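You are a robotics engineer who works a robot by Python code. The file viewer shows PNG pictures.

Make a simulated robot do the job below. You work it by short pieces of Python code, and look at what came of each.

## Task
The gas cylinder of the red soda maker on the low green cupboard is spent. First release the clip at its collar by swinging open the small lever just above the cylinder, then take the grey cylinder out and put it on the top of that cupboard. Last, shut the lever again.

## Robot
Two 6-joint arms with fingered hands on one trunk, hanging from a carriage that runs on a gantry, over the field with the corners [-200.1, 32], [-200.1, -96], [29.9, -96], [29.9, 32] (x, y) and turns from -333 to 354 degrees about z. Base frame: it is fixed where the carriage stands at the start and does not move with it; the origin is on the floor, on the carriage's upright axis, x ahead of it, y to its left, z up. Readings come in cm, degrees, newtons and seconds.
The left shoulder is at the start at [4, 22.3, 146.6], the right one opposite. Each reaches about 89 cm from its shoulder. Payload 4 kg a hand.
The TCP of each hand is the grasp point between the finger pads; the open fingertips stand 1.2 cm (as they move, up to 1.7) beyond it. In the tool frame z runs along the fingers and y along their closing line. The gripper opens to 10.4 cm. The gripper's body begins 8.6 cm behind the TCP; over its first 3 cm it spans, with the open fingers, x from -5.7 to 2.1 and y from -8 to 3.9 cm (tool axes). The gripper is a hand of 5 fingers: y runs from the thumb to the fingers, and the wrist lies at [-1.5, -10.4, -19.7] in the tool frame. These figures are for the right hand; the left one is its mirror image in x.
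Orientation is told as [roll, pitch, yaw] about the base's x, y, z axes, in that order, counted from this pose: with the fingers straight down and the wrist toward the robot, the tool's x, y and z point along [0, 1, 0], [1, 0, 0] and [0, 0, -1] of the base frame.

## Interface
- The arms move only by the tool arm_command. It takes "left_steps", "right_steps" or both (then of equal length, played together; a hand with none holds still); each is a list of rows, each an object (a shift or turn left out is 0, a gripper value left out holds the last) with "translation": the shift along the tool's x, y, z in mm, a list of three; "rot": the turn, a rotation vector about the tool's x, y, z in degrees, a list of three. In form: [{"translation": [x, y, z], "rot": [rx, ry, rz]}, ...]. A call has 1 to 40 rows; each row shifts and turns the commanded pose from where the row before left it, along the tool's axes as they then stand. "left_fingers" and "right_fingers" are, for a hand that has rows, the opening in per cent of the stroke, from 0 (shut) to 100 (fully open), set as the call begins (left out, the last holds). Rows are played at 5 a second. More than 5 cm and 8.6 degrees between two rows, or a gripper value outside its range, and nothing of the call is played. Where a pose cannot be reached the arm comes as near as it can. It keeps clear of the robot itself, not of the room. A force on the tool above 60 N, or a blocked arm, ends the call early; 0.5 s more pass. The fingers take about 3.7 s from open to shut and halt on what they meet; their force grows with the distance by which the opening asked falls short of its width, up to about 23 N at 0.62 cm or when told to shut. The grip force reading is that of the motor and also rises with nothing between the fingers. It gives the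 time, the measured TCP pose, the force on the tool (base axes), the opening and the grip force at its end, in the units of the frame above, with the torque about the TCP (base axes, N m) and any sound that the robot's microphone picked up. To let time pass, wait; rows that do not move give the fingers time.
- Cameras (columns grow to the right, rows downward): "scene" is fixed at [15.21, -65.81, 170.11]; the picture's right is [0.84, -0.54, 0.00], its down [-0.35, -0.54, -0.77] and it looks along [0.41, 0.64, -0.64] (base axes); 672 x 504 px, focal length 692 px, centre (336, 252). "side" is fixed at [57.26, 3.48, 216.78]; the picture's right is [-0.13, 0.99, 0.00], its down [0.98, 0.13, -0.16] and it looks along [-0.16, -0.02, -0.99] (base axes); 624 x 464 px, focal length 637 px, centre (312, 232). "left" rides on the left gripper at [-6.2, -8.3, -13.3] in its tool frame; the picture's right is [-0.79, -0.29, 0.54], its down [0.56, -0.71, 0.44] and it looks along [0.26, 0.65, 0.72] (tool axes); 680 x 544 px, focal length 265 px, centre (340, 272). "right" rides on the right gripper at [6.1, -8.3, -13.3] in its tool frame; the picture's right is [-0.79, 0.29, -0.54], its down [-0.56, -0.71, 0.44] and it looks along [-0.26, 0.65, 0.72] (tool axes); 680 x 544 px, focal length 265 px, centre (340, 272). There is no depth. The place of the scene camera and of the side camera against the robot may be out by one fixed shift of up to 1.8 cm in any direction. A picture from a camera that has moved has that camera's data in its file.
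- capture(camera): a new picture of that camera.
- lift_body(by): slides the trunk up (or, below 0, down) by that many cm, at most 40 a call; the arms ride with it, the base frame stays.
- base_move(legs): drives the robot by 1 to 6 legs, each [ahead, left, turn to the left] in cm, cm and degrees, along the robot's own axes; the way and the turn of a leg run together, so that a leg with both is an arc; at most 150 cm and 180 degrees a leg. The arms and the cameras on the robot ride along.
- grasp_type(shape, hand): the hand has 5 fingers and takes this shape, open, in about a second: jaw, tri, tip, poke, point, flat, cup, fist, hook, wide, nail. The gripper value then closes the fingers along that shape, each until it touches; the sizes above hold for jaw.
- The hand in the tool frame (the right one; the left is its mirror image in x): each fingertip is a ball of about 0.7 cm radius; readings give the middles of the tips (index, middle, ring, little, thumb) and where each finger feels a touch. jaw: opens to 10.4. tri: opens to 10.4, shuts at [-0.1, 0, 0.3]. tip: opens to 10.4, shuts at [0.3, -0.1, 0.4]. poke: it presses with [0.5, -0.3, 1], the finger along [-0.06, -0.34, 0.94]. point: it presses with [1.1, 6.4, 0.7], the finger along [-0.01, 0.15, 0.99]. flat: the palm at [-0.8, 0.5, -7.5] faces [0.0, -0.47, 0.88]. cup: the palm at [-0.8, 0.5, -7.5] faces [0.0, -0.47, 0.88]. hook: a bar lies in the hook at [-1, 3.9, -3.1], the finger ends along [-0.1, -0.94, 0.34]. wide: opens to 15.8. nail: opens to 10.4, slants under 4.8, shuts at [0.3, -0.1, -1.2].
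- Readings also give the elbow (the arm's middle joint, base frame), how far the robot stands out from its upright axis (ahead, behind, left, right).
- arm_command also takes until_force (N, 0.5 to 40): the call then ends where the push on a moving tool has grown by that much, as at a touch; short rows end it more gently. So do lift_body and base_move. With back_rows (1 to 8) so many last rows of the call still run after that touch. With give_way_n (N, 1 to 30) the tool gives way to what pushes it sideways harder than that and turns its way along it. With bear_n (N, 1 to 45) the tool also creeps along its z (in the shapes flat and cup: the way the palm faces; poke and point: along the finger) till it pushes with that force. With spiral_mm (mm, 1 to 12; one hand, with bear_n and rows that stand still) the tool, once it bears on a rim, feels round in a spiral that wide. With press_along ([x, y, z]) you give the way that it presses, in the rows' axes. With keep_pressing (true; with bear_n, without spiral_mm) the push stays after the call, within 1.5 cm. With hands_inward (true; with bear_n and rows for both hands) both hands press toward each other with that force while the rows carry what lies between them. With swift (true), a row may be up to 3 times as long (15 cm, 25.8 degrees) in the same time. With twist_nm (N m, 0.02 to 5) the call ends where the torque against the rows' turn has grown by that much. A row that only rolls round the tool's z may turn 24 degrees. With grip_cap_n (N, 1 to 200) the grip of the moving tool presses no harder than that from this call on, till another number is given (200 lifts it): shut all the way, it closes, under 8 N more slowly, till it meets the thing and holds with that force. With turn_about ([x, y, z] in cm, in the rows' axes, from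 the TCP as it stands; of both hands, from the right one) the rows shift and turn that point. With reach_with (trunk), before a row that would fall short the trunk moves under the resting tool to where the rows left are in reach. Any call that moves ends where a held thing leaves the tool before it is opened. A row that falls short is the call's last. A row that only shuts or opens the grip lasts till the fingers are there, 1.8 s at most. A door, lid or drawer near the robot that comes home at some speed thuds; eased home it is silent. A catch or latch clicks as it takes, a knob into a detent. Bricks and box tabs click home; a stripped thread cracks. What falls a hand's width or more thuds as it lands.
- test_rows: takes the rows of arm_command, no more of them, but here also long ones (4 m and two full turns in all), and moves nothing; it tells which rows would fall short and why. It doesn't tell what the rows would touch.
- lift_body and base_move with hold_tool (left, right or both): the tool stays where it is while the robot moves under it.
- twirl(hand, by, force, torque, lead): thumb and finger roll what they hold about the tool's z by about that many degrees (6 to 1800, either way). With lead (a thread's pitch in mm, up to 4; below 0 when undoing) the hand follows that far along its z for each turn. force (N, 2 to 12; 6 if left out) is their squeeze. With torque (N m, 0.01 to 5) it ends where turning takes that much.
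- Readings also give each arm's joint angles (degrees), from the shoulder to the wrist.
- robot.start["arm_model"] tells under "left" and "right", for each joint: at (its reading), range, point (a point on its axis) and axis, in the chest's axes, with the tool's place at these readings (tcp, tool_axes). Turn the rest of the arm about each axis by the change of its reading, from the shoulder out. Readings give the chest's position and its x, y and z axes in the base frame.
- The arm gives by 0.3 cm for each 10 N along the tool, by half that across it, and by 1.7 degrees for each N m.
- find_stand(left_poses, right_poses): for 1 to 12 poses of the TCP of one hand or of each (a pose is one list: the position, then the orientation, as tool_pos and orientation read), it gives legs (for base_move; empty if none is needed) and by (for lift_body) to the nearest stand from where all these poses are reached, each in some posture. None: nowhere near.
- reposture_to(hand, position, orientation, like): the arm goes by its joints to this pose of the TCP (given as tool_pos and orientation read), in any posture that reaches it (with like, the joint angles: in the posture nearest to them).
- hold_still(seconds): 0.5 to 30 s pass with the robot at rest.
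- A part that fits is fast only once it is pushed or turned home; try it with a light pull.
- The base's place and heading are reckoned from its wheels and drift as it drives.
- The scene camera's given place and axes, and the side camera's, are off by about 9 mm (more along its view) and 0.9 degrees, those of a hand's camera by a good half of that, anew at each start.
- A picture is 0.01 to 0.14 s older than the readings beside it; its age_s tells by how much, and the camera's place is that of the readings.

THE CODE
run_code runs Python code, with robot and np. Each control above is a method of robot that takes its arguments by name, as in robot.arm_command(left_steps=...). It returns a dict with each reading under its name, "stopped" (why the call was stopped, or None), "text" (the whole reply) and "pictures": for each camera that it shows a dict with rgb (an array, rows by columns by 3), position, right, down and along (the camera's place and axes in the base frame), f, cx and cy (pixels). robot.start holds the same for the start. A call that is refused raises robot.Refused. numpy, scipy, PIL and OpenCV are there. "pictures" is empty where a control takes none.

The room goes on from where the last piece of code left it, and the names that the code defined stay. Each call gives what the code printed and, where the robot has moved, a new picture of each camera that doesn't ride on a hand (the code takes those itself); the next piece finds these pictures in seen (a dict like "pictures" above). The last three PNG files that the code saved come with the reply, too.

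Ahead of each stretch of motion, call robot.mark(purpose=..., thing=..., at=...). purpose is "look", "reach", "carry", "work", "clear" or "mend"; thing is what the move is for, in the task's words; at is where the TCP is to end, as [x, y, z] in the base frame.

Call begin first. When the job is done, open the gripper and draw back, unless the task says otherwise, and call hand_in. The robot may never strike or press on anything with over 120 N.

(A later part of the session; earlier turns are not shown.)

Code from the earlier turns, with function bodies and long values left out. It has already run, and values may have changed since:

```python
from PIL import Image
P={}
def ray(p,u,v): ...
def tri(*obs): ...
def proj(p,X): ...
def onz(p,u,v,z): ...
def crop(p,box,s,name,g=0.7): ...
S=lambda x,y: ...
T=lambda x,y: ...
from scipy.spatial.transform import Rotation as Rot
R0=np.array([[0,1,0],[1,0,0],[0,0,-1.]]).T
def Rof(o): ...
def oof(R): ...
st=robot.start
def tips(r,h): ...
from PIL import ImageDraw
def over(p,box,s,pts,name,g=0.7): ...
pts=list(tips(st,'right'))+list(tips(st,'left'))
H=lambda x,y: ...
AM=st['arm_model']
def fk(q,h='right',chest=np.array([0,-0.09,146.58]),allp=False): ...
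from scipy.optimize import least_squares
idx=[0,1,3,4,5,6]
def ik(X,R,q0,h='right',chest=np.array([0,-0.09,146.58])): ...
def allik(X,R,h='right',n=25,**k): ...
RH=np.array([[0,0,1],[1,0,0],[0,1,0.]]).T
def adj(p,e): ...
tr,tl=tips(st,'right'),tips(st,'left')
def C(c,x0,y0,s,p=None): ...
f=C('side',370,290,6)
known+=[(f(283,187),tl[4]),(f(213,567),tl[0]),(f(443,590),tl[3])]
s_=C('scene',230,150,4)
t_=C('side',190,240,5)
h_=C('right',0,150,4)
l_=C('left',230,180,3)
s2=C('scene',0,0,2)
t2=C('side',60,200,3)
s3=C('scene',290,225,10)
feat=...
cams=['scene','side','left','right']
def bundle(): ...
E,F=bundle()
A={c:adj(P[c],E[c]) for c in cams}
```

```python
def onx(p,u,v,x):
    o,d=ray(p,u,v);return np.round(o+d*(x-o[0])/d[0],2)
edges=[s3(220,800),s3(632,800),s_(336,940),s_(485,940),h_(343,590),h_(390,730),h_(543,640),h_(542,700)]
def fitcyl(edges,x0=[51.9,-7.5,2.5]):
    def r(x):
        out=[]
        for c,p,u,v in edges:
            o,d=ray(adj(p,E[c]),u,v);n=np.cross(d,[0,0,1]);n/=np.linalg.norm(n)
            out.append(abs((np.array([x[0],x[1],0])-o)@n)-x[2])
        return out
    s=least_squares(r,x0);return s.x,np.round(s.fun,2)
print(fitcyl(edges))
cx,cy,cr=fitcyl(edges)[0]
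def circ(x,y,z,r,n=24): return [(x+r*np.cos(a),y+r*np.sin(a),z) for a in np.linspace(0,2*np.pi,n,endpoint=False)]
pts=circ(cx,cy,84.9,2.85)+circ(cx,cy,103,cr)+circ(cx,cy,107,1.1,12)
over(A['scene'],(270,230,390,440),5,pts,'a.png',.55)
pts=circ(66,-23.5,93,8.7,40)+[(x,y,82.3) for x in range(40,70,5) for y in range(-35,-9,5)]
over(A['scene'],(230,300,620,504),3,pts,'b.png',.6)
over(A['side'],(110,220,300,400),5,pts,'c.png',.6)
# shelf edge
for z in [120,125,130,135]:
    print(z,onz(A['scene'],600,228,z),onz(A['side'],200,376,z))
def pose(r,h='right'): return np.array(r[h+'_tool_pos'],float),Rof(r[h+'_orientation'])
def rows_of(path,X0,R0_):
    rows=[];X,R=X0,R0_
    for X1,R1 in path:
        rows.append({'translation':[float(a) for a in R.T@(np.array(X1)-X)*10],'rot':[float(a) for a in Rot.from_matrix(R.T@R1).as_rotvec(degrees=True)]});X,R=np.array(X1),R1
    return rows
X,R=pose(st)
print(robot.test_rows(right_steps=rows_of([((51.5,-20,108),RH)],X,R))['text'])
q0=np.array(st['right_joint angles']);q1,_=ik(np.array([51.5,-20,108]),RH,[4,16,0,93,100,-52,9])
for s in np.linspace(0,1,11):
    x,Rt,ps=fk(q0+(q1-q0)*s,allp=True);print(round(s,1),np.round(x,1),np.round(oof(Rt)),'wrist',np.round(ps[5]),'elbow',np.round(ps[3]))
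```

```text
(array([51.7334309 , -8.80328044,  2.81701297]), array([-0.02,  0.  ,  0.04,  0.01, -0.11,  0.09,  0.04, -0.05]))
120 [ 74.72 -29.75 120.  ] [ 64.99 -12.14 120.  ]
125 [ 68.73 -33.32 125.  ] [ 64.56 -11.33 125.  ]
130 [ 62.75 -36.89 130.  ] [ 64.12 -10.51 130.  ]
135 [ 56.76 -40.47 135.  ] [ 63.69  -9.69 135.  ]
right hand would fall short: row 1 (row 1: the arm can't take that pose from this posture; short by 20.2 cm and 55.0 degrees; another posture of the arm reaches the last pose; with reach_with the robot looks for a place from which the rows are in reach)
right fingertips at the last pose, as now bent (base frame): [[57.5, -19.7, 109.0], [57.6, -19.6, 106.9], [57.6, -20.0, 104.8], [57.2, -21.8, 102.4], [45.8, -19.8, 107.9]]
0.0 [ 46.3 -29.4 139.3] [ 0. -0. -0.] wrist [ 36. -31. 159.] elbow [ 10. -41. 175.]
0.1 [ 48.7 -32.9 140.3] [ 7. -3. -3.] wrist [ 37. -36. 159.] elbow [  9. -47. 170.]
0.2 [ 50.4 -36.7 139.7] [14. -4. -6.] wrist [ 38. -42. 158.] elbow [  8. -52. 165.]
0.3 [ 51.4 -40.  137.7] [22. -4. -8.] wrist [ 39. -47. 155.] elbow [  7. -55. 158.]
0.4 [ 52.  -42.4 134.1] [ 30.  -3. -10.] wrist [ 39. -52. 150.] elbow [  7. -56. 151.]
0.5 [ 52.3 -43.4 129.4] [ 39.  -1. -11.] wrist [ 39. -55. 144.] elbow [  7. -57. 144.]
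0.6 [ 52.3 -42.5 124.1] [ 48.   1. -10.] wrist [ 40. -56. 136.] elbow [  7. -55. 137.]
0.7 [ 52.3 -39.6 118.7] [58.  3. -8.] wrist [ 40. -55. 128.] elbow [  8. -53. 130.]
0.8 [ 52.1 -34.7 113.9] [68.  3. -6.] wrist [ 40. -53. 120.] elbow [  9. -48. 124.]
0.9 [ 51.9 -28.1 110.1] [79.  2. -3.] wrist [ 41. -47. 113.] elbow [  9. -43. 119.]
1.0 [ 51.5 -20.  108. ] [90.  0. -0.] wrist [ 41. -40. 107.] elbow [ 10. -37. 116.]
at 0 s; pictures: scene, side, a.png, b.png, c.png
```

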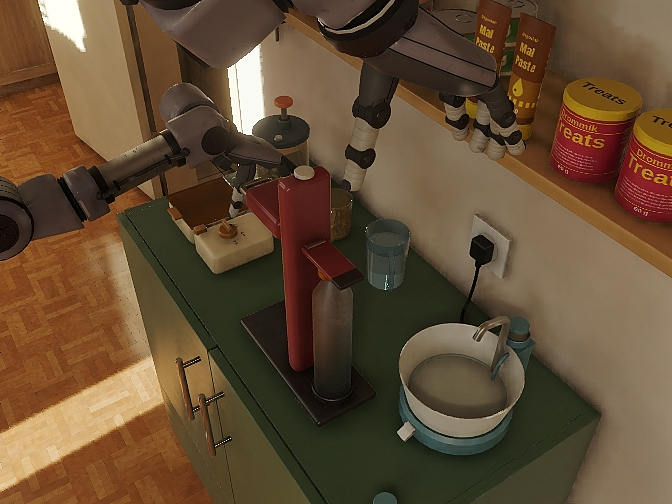

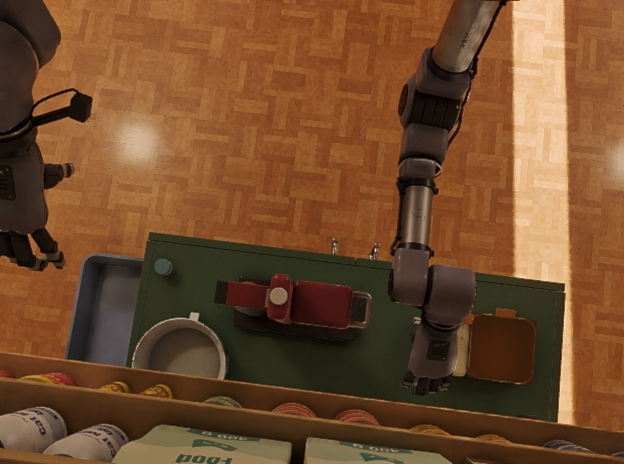

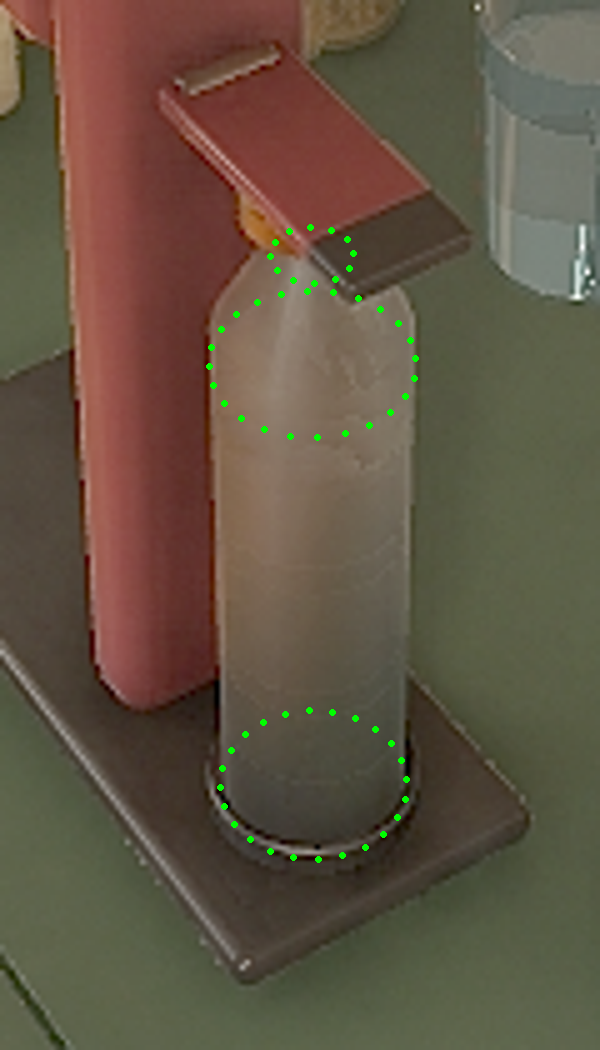

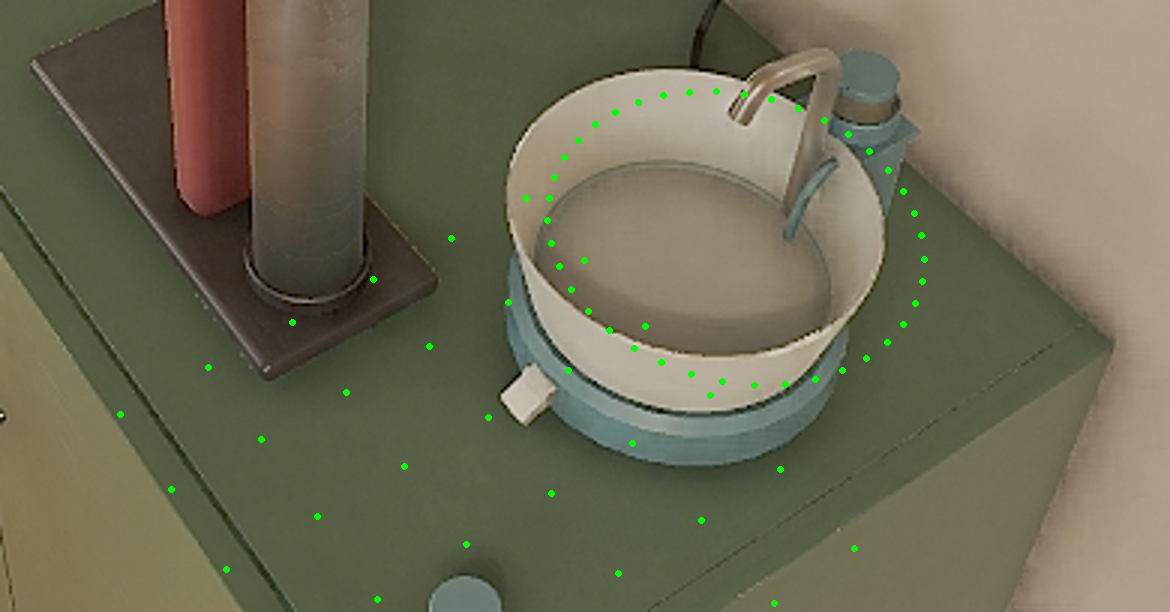

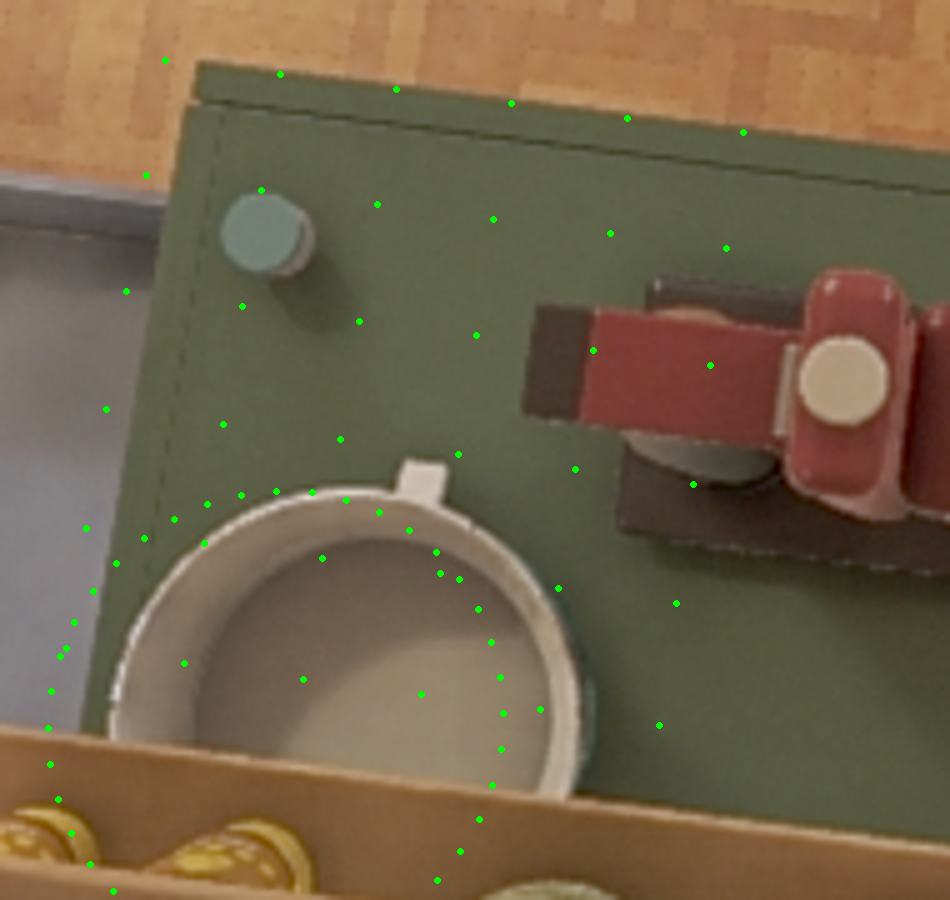

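```python
def show(r,h='right'):
    print('stopped:',r['stopped'],'| t',r['clock'])
    for k in ['tool_pos','orientation','force','wrist_torque','finger_gap','gripper_force','fingertips','joint angles']: print(' ',k,r.get(h+'_'+k))
    print('  chest',r.get('chest position'),'left',r.get('left_tool_pos'))
    ex=[k for k in r if k not in st]
    for k in ex: print('  ',k,r[k])
robot.mark(purpose='reach',thing='small lever above the cylinder',at=[52,-18.5,107.2])
r=robot.grasp_type(shape='poke',hand='right')
r=robot.reposture_to(hand='right',position=[52,-18.5,107.2],orientation=[90,0,0],like=[4,24,0,85,108,-58,5])
print(r['text'])
def snap(cs=('right','scene','side')): return {c:robot.capture(camera=c)['pictures'][c] for c in cs}
P1=snap();r1=r
pts=[F[k] for k in ['tipn','tipf','brn','brf','hn','hf','button','bnr','bfr']]+list(tips(r,'right'))
over(adj(P1['right'],E['right']),(0,0,680,544),2,pts,'a.png',.6)
over(adj(P1['scene'],E['scene']),(260,150,560,450),4,pts,'b.png',.6)
```

```text
clock: 6.3
left_tool_pos: [57.89, 22.72, 98.01]
left_orientation: [0.1, 0.0, 0.0]
left_force: [0.5, -0.4, 0.1]
left_wrist_torque: [-0.01, 0.02, -0.01]
left_finger_gap: 10.37
left_gripper_force: 0.0
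left_shape: jaw
left_fingertips: [[-1.13, 5.83, 0.31], [1.04, 5.91, 0.41], [3.09, 5.84, -0.01], [5.5, 5.51, -1.85], [-0.01, -5.89, 0.23]]
left_joint angles: [16.4, -6.1, 0.0, 85.1, -6.3, -64.5, 0.5]
left_elbow: [16.46, 18.89, 114.74]
right_tool_pos: [52.08, -18.48, 107.18]
right_orientation: [90.1, 0.0, -0.1]
right_force: [0.6, 0.1, 0.6]
right_wrist_torque: [0.01, 0.01, -0.03]
right_finger_gap: 0.0
right_gripper_force: 0.1
right_shape: poke
right_fingertips: [[0.49, 0.07, 0.39], [-1.01, -0.46, -4.7], [-2.67, -0.7, -5.54], [-4.19, -0.93, -6.2], [0.51, -0.33, -4.12]]
right_joint angles: [7.2, 22.2, 0.0, 81.0, 112.9, -56.4, -1.4]
right_elbow: [10.88, -35.12, 115.27]
trunk travel left (down, up): [-71.9, 8.1]
robot x, y, heading: [-0.0, 0.17, -0.2]
stands out: [65.6, 9.4, 29.0, 43.4]
chest position: [-0.06, 0.04, 146.58]
chest axes: [[1.0, 0.0, 0.0001], [0.0, 1.0, 0.0], [-0.0001, 0.0, 1.0]]
at 6 s; pictures: scene, side, a.png, b.png
```

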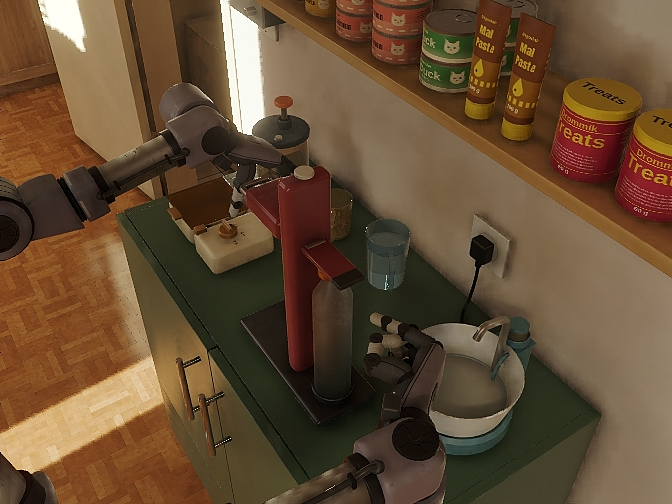

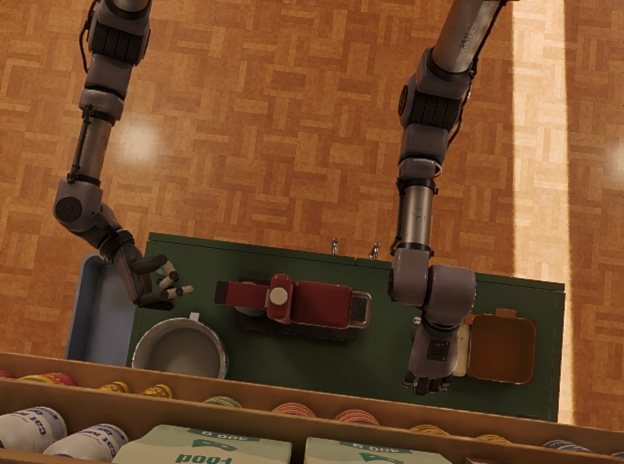

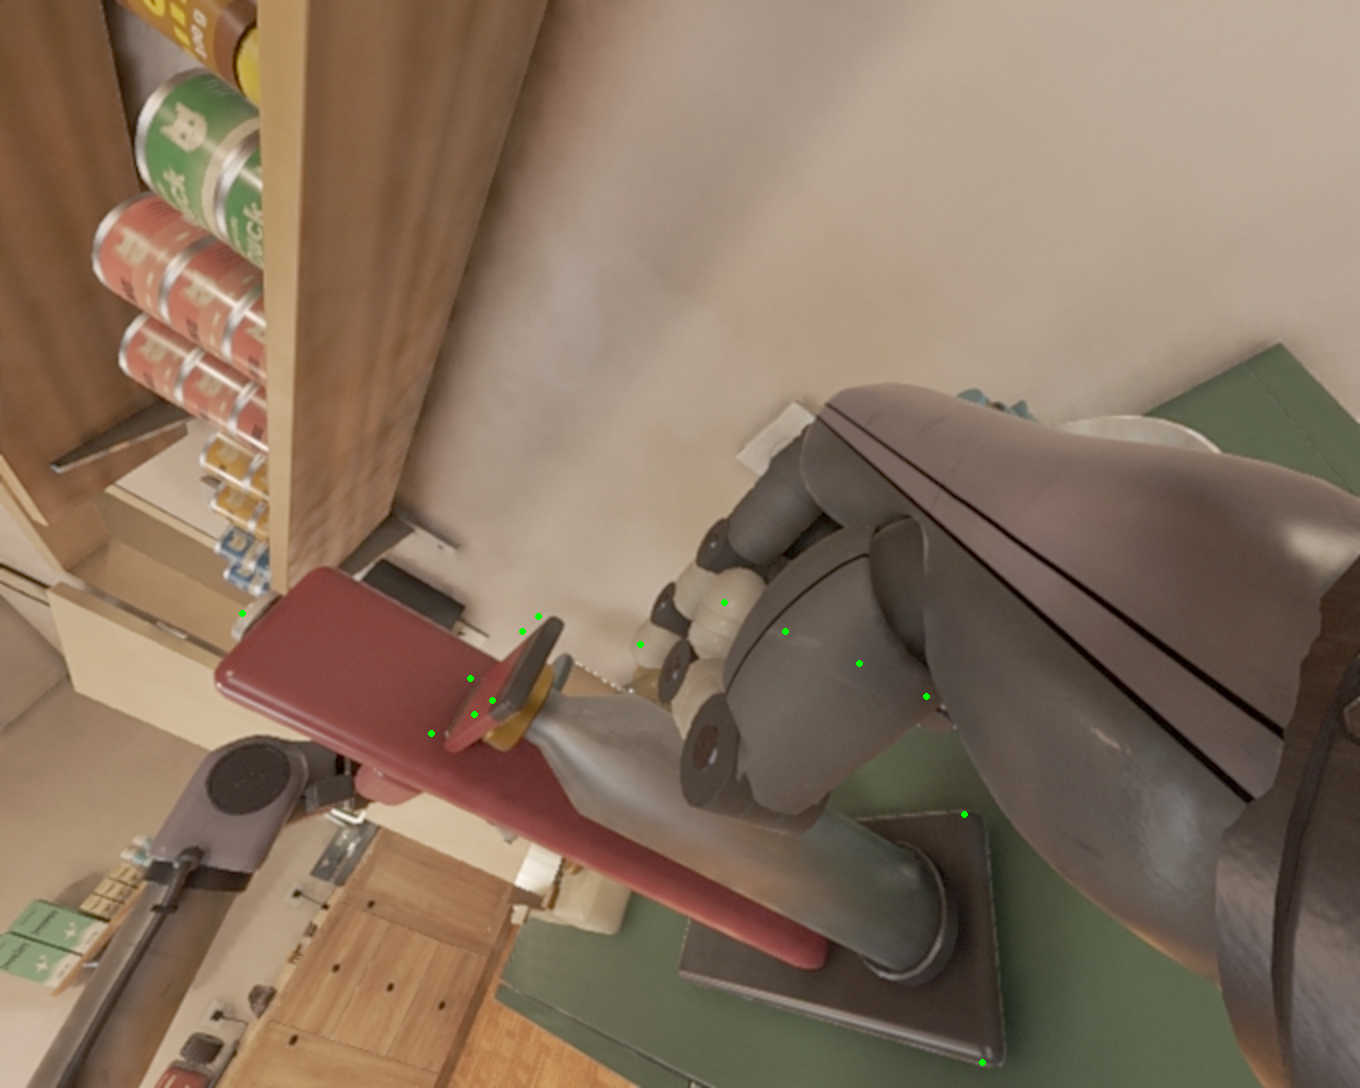

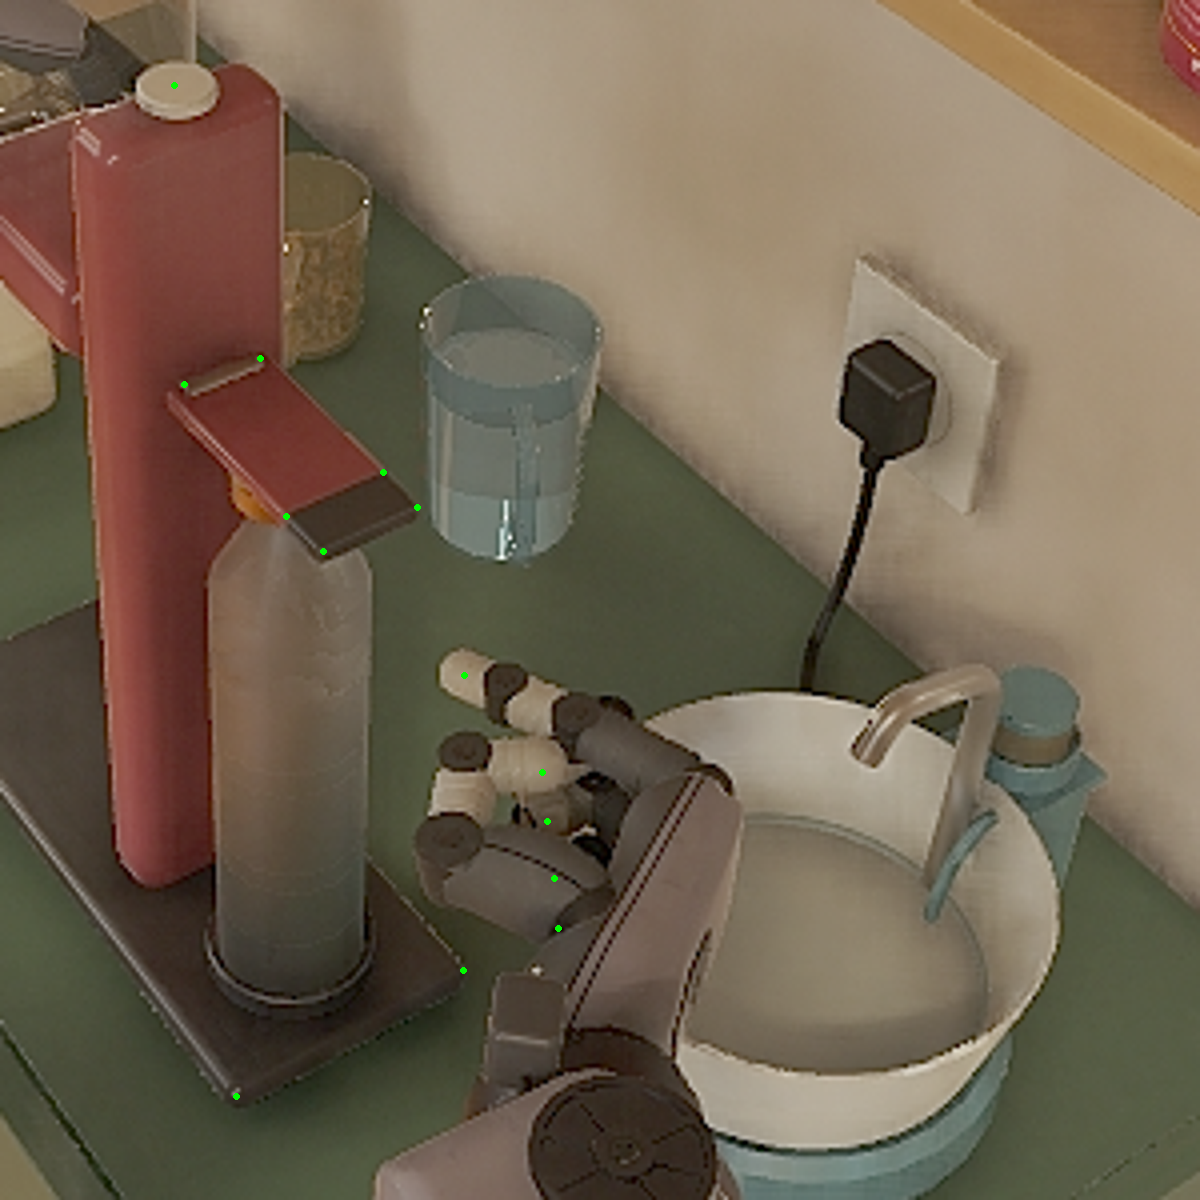

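```python
crop(P1['right'],(205,290,345,430),8,'a.png',.6)
crop(P1['right'],(325,385,525,544),6,'b.png',.6)
over(adj(P1['side'],E['side']),(130,250,310,350),7,list(tips(r,'right')),'c.png',.6)
```

```text
at 6 s; pictures: a.png, b.png, c.png
```

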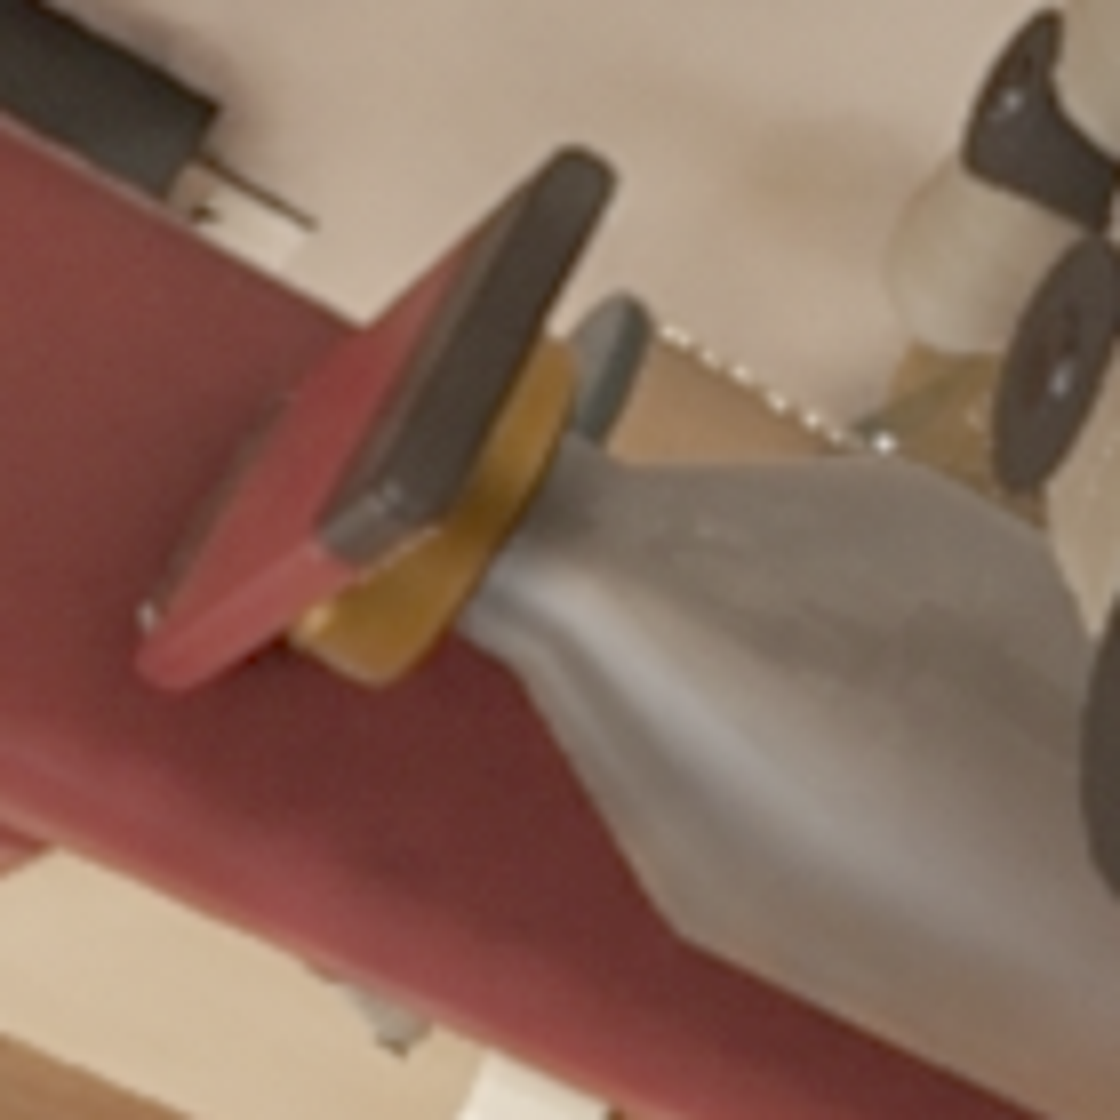

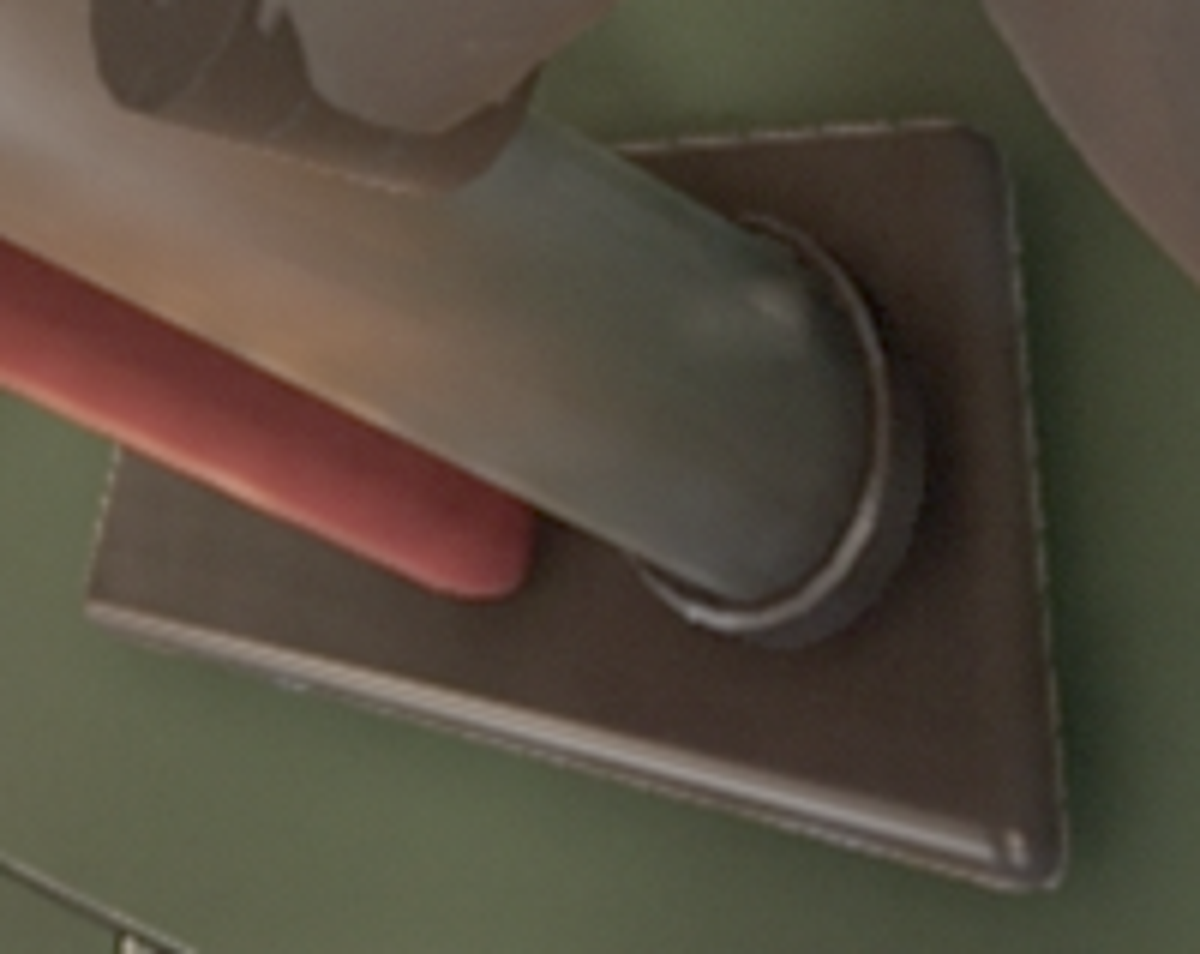

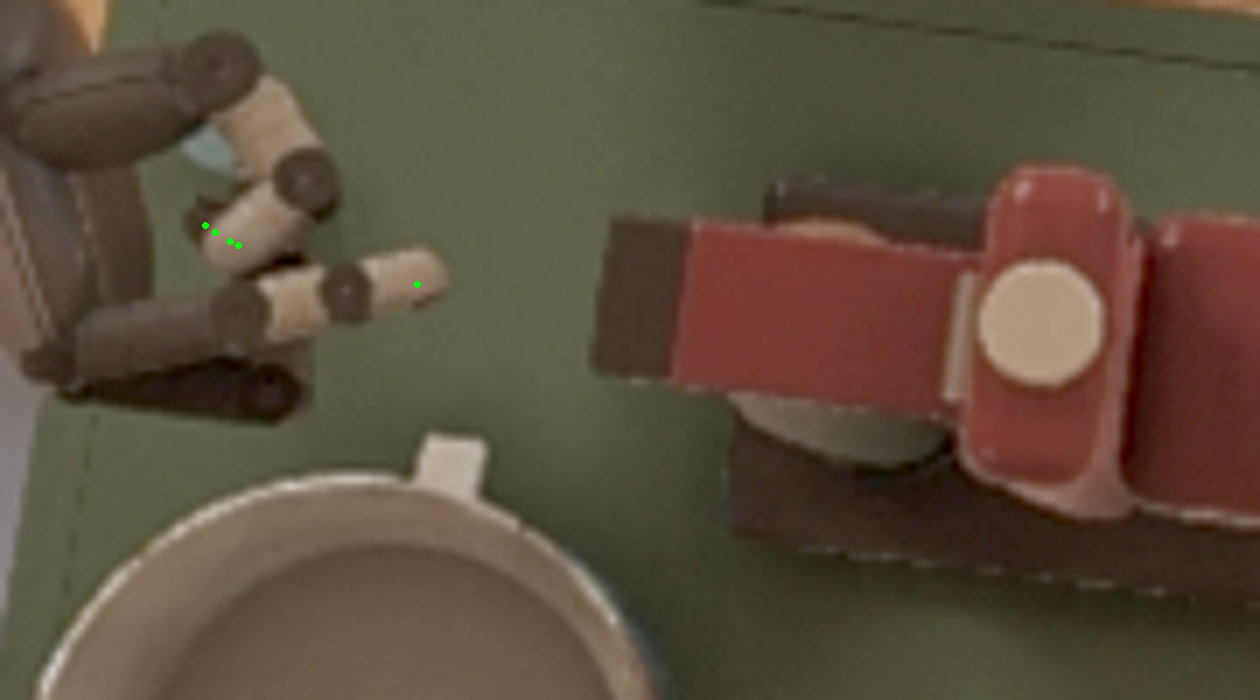

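```python
g1=C('right',205,290,8,P1['right']);g2=C('right',325,385,6,P1['right']);g3=C('right',0,0,2,P1['right'])
t1=tips(r1,'right')
known+=[(g1(968,272),t1[0]),(C('side',130,250,7,P1['side'])(417,277),t1[0]),(C('scene',260,150,4,P1['scene'])(463,674),t1[0])]*2
feat['tipn'].append(g1(383,475));feat['tipf'].append(g1(570,140));feat['brn'].append(g1(315,522));feat['brf'].append(g1(503,205))
feat['hn'].append(g1(145,607));feat['hf'].append(g1(280,397))
feat['bnr'].append(g2(1035,885));feat['bfr'].append(g2(972,120));feat['bnl'].append(g2(85,610));feat['cupBR'].append(g3(1280,343));feat['cupFL'].append(g3(495,996))
E,F=bundle()
edges+=[g1(690,942),g1(1000,1098),g1(900,462),g1(1030,527),g2(100,287),g2(600,540),g2(560,122),g2(720,213)]
sol=fitcyl(edges);print(sol);cx,cy,cr=sol[0]
pr=adj(P1['right'],E['right'])
pts=[F[k] for k in ['tipn','tipf','brn','brf','hn','hf']]+circ(cx,cy,103.8,cr)+circ(cx,cy,107.7,1.9)+circ(cx,cy,108.8,1.9)+[t1[0]]
over(pr,(205,290,345,430),8,pts,'a.png',.6)
pts=circ(cx,cy,83.3,3.2)+circ(cx,cy,84.8,3.2)
over(pr,(325,385,525,544),6,pts,'b.png',.6)
```

```text
rms 0.721973369567807
{'scene': [-0.45, -0.25, 0.7, -0.92, 0.56, 0.29], 'side': [0.62, -0.51, -0.45, -0.33, -0.14, 0.41], 'left': [0.16, 0.15, -0.02, -0.03, 0.11, -0.18], 'right': [0.12, 0.03, 0.05, -0.28, 0.48, 0.23]}
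tipn [ 50.28 -13.22 109.87]
tipf [ 53.87 -13.23 109.84]
brn [ 50.18 -11.3  109.86]
brf [ 53.91 -11.26 109.81]
hn [ 50.63  -4.4  110.12]
hf [ 53.52  -4.5  110.03]
button [ 51.98  -2.04 120.27]
bnr [ 46.68 -12.98  83.49]
bfr [ 57.34 -12.8   83.35]
bnl [46.81 12.5  83.36]
bfl [57.43 12.77 84.1 ]
cupFL [40.17 55.62 81.27]
cupFR [ 39.71 -34.34  80.17]
cupBR [ 84.58 -34.08  81.66]
blue [ 47.03 -28.94  85.28]
tab [ 56.56 -21.1   84.34]
door [39.89 10.89 81.35]
(array([51.92886102, -8.79083149,  2.8103216 ]), array([ 0.04, -0.01,  0.08,  0.02, -0.07,  0.08,  0.07,  0.02, -0.05,
       -0.04, -0.14, -0.03, -0.05,  0.  ,  0.01,  0.06]))
at 6 s; pictures: a.png, b.png
```

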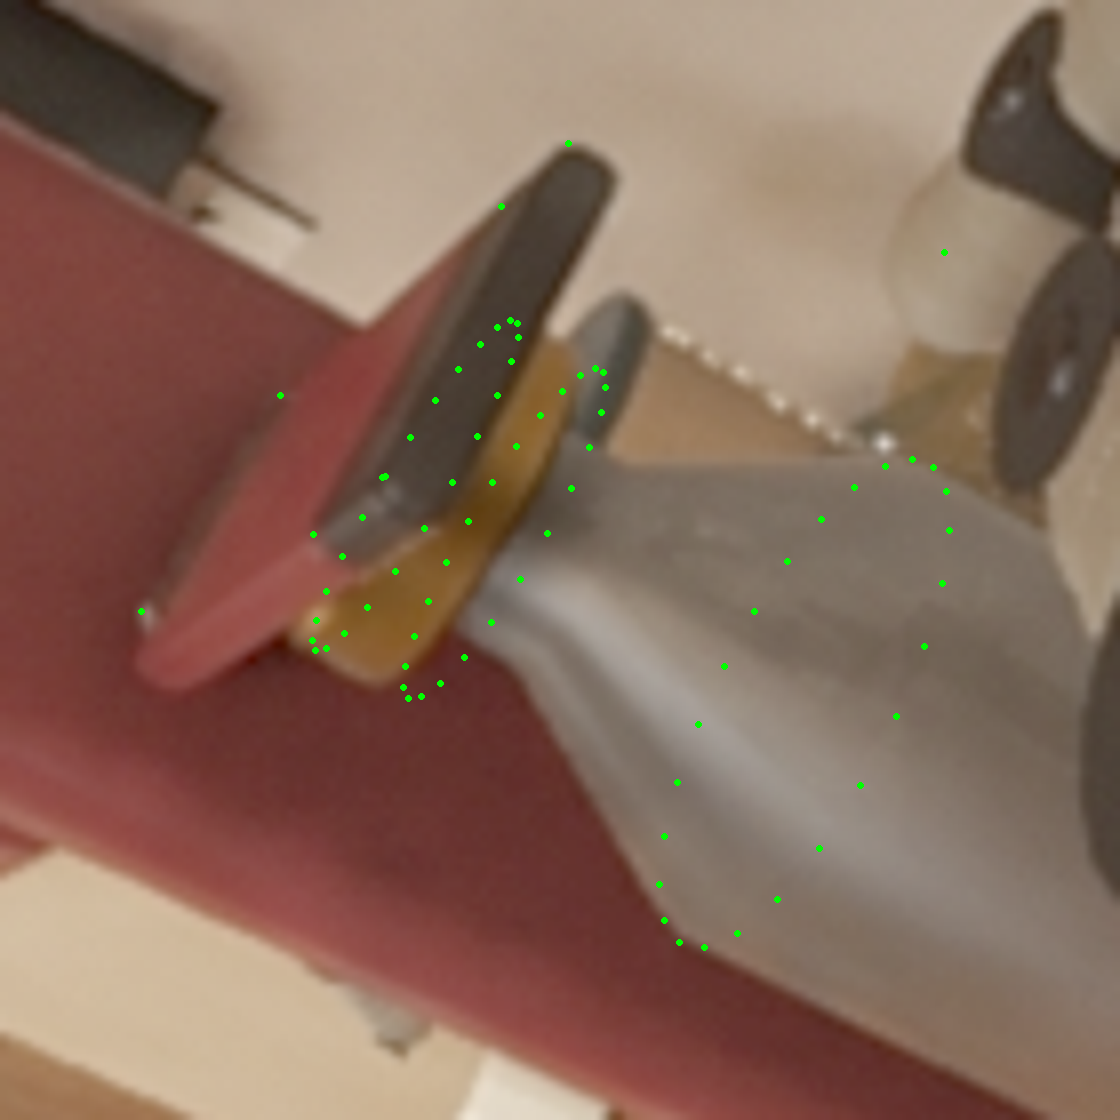

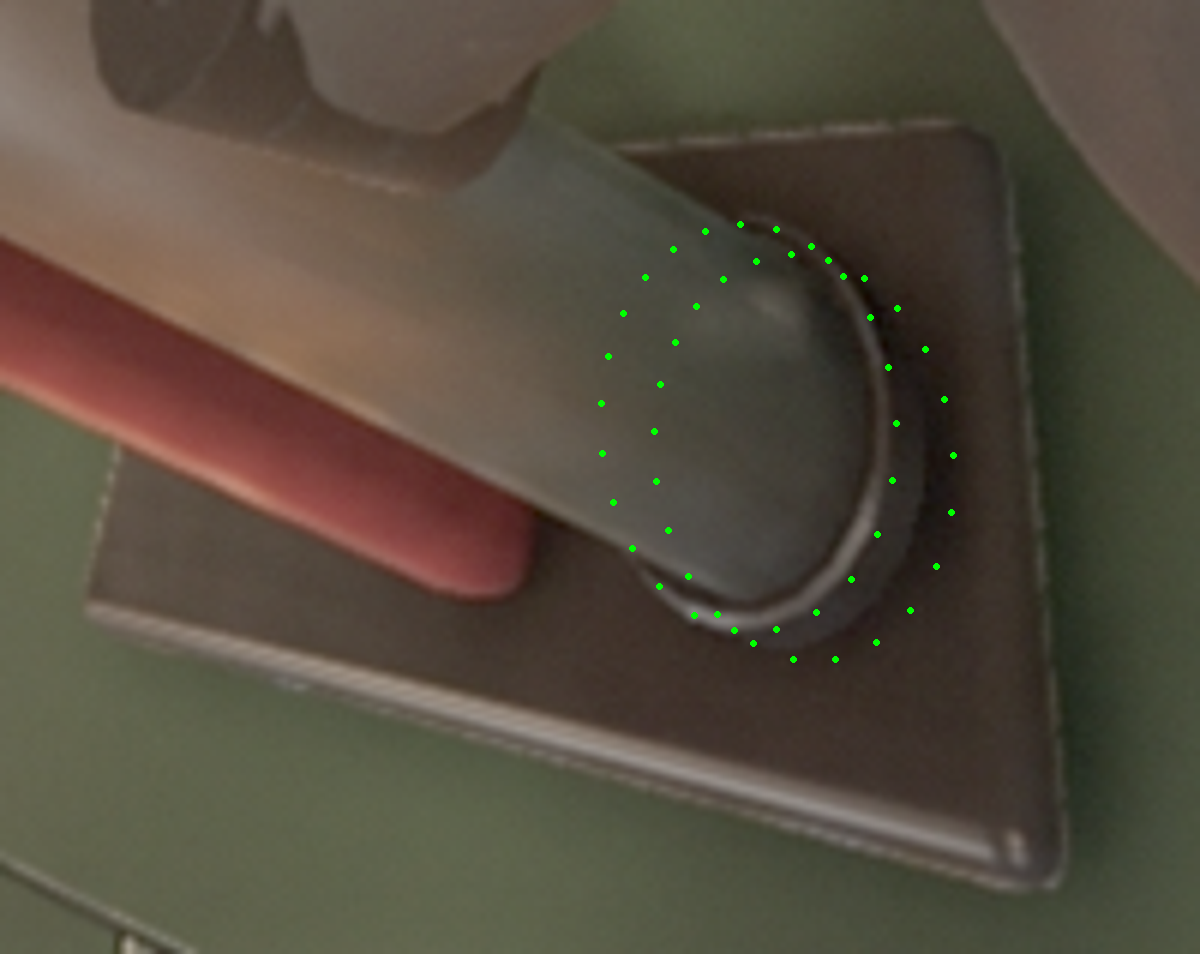

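```python
cmd=[np.array([52,-18.5,107.2]),RH.copy()]
def go(path,**k):
    global r
    rows=rows_of(path,*cmd)
    r=robot.arm_command(right_steps=rows,**k)
    if r['stopped']: cmd[:]=pose(r)
    else: cmd[:]=[np.array(path[-1][0],float),path[-1][1]]
    show(r);return r
HG=np.array([52.03,-4.5,109.6]);BALL=np.array([0.49,0.07,0.39])
def lev(th,rho,off):  # rho along the lever, off toward its upper side
    a=np.radians(th);return HG+rho*np.array([0,-np.cos(a),np.sin(a)])+off*np.array([0,np.sin(a),np.cos(a)])
b=RH@BALL
appr=[(np.array(p)-b,RH) for p in [(52.05,-17,107.7),(52.03,-15.2,107.75),(52.03,-13.6,107.8),(52.03,-12.6,107.9),(52.03,-12.2,108.1)]]
arc=[(lev(t,7.65,-1.05)-b,RH) for t in [0,2,5]+list(np.arange(8.5,62,3.5))+[64,66.5,69,71,73,75,76.5,78]]
print(robot.test_rows(right_steps=rows_of(appr+arc,*cmd))['text'])
robot.mark(purpose='reach',thing='small lever above the cylinder',at=appr[-1][0].tolist())
go(appr)
robot.mark(purpose='work',thing='small lever above the cylinder',at=arc[-1][0].tolist())
go(arc,until_force=9)
P2=snap()
crop(P2['right'],(140,200,540,544),3,'a.png',.6)
crop(P2['scene'],(260,140,440,320),6,'b.png',.6)
crop(P2['side'],(190,250,330,340),8,'c.png',.6)
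```

```text
every row is in reach
right fingertips at the last pose, as now bent (base frame): [[52.0, -7.2, 116.9], [51.6, -12.2, 115.4], [51.3, -13.0, 113.8], [51.0, -13.7, 112.2], [51.7, -11.6, 117.0]]
stopped: None | t 7.7
  tool_pos [51.97, -12.57, 107.68]
  orientation [90.0, 0.1, -0.2]
  force [0.2, -1.0, 0.1]
  wrist_torque [0.0, -0.01, -0.02]
  finger_gap 0.0
  gripper_force 0.0
  fingertips [[0.49, 0.07, 0.39], [-1.01, -0.46, -4.7], [-2.67, -0.7, -5.54], [-4.19, -0.93, -6.2], [0.51, -0.33, -4.12]]
  joint angles [5.4, 14.7, 0.0, 87.7, 102.3, -53.6, 4.0]
  chest [-0.07, 0.04, 146.58] left [57.87, 22.71, 98.0]
   right joints allow a turn about the tool's z of [110.0, -60.0]
stopped: stopped in row 5 (right hand): the force on the tool changed by as much as was asked; the commanded pose now lies on the row's line, as far along as the tool got | t 9.2
  tool_pos [51.85, -12.62, 108.49]
  orientation [90.1, 0.1, -0.2]
  force [-0.8, -0.7, -5.6]
  wrist_torque [0.02, 0.03, 0.0]
  finger_gap 0.0
  gripper_force 0.0
  fingertips [[0.49, -0.04, 0.31], [-1.01, -0.46, -4.7], [-2.67, -0.7, -5.54], [-4.19, -0.93, -6.2], [0.51, -0.33, -4.12]]
  joint angles [5.1, 14.8, 0.0, 89.3, 101.6, -53.2, 5.6]
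  chest [-0.09, 0.04, 146.59] left [57.84, 22.71, 97.99]
   right_touch [[1.07, 0.05, -0.45], None, None, None, None]
   right joints allow a turn about the tool's z of [110.0, -60.0]
   stopped in row 5 (right hand) the force on the tool changed by as much as was asked; the commanded pose now lies on the row's line, as far along as the tool got
at 9 s; pictures: scene, side, a.png, b.png, c.png
```

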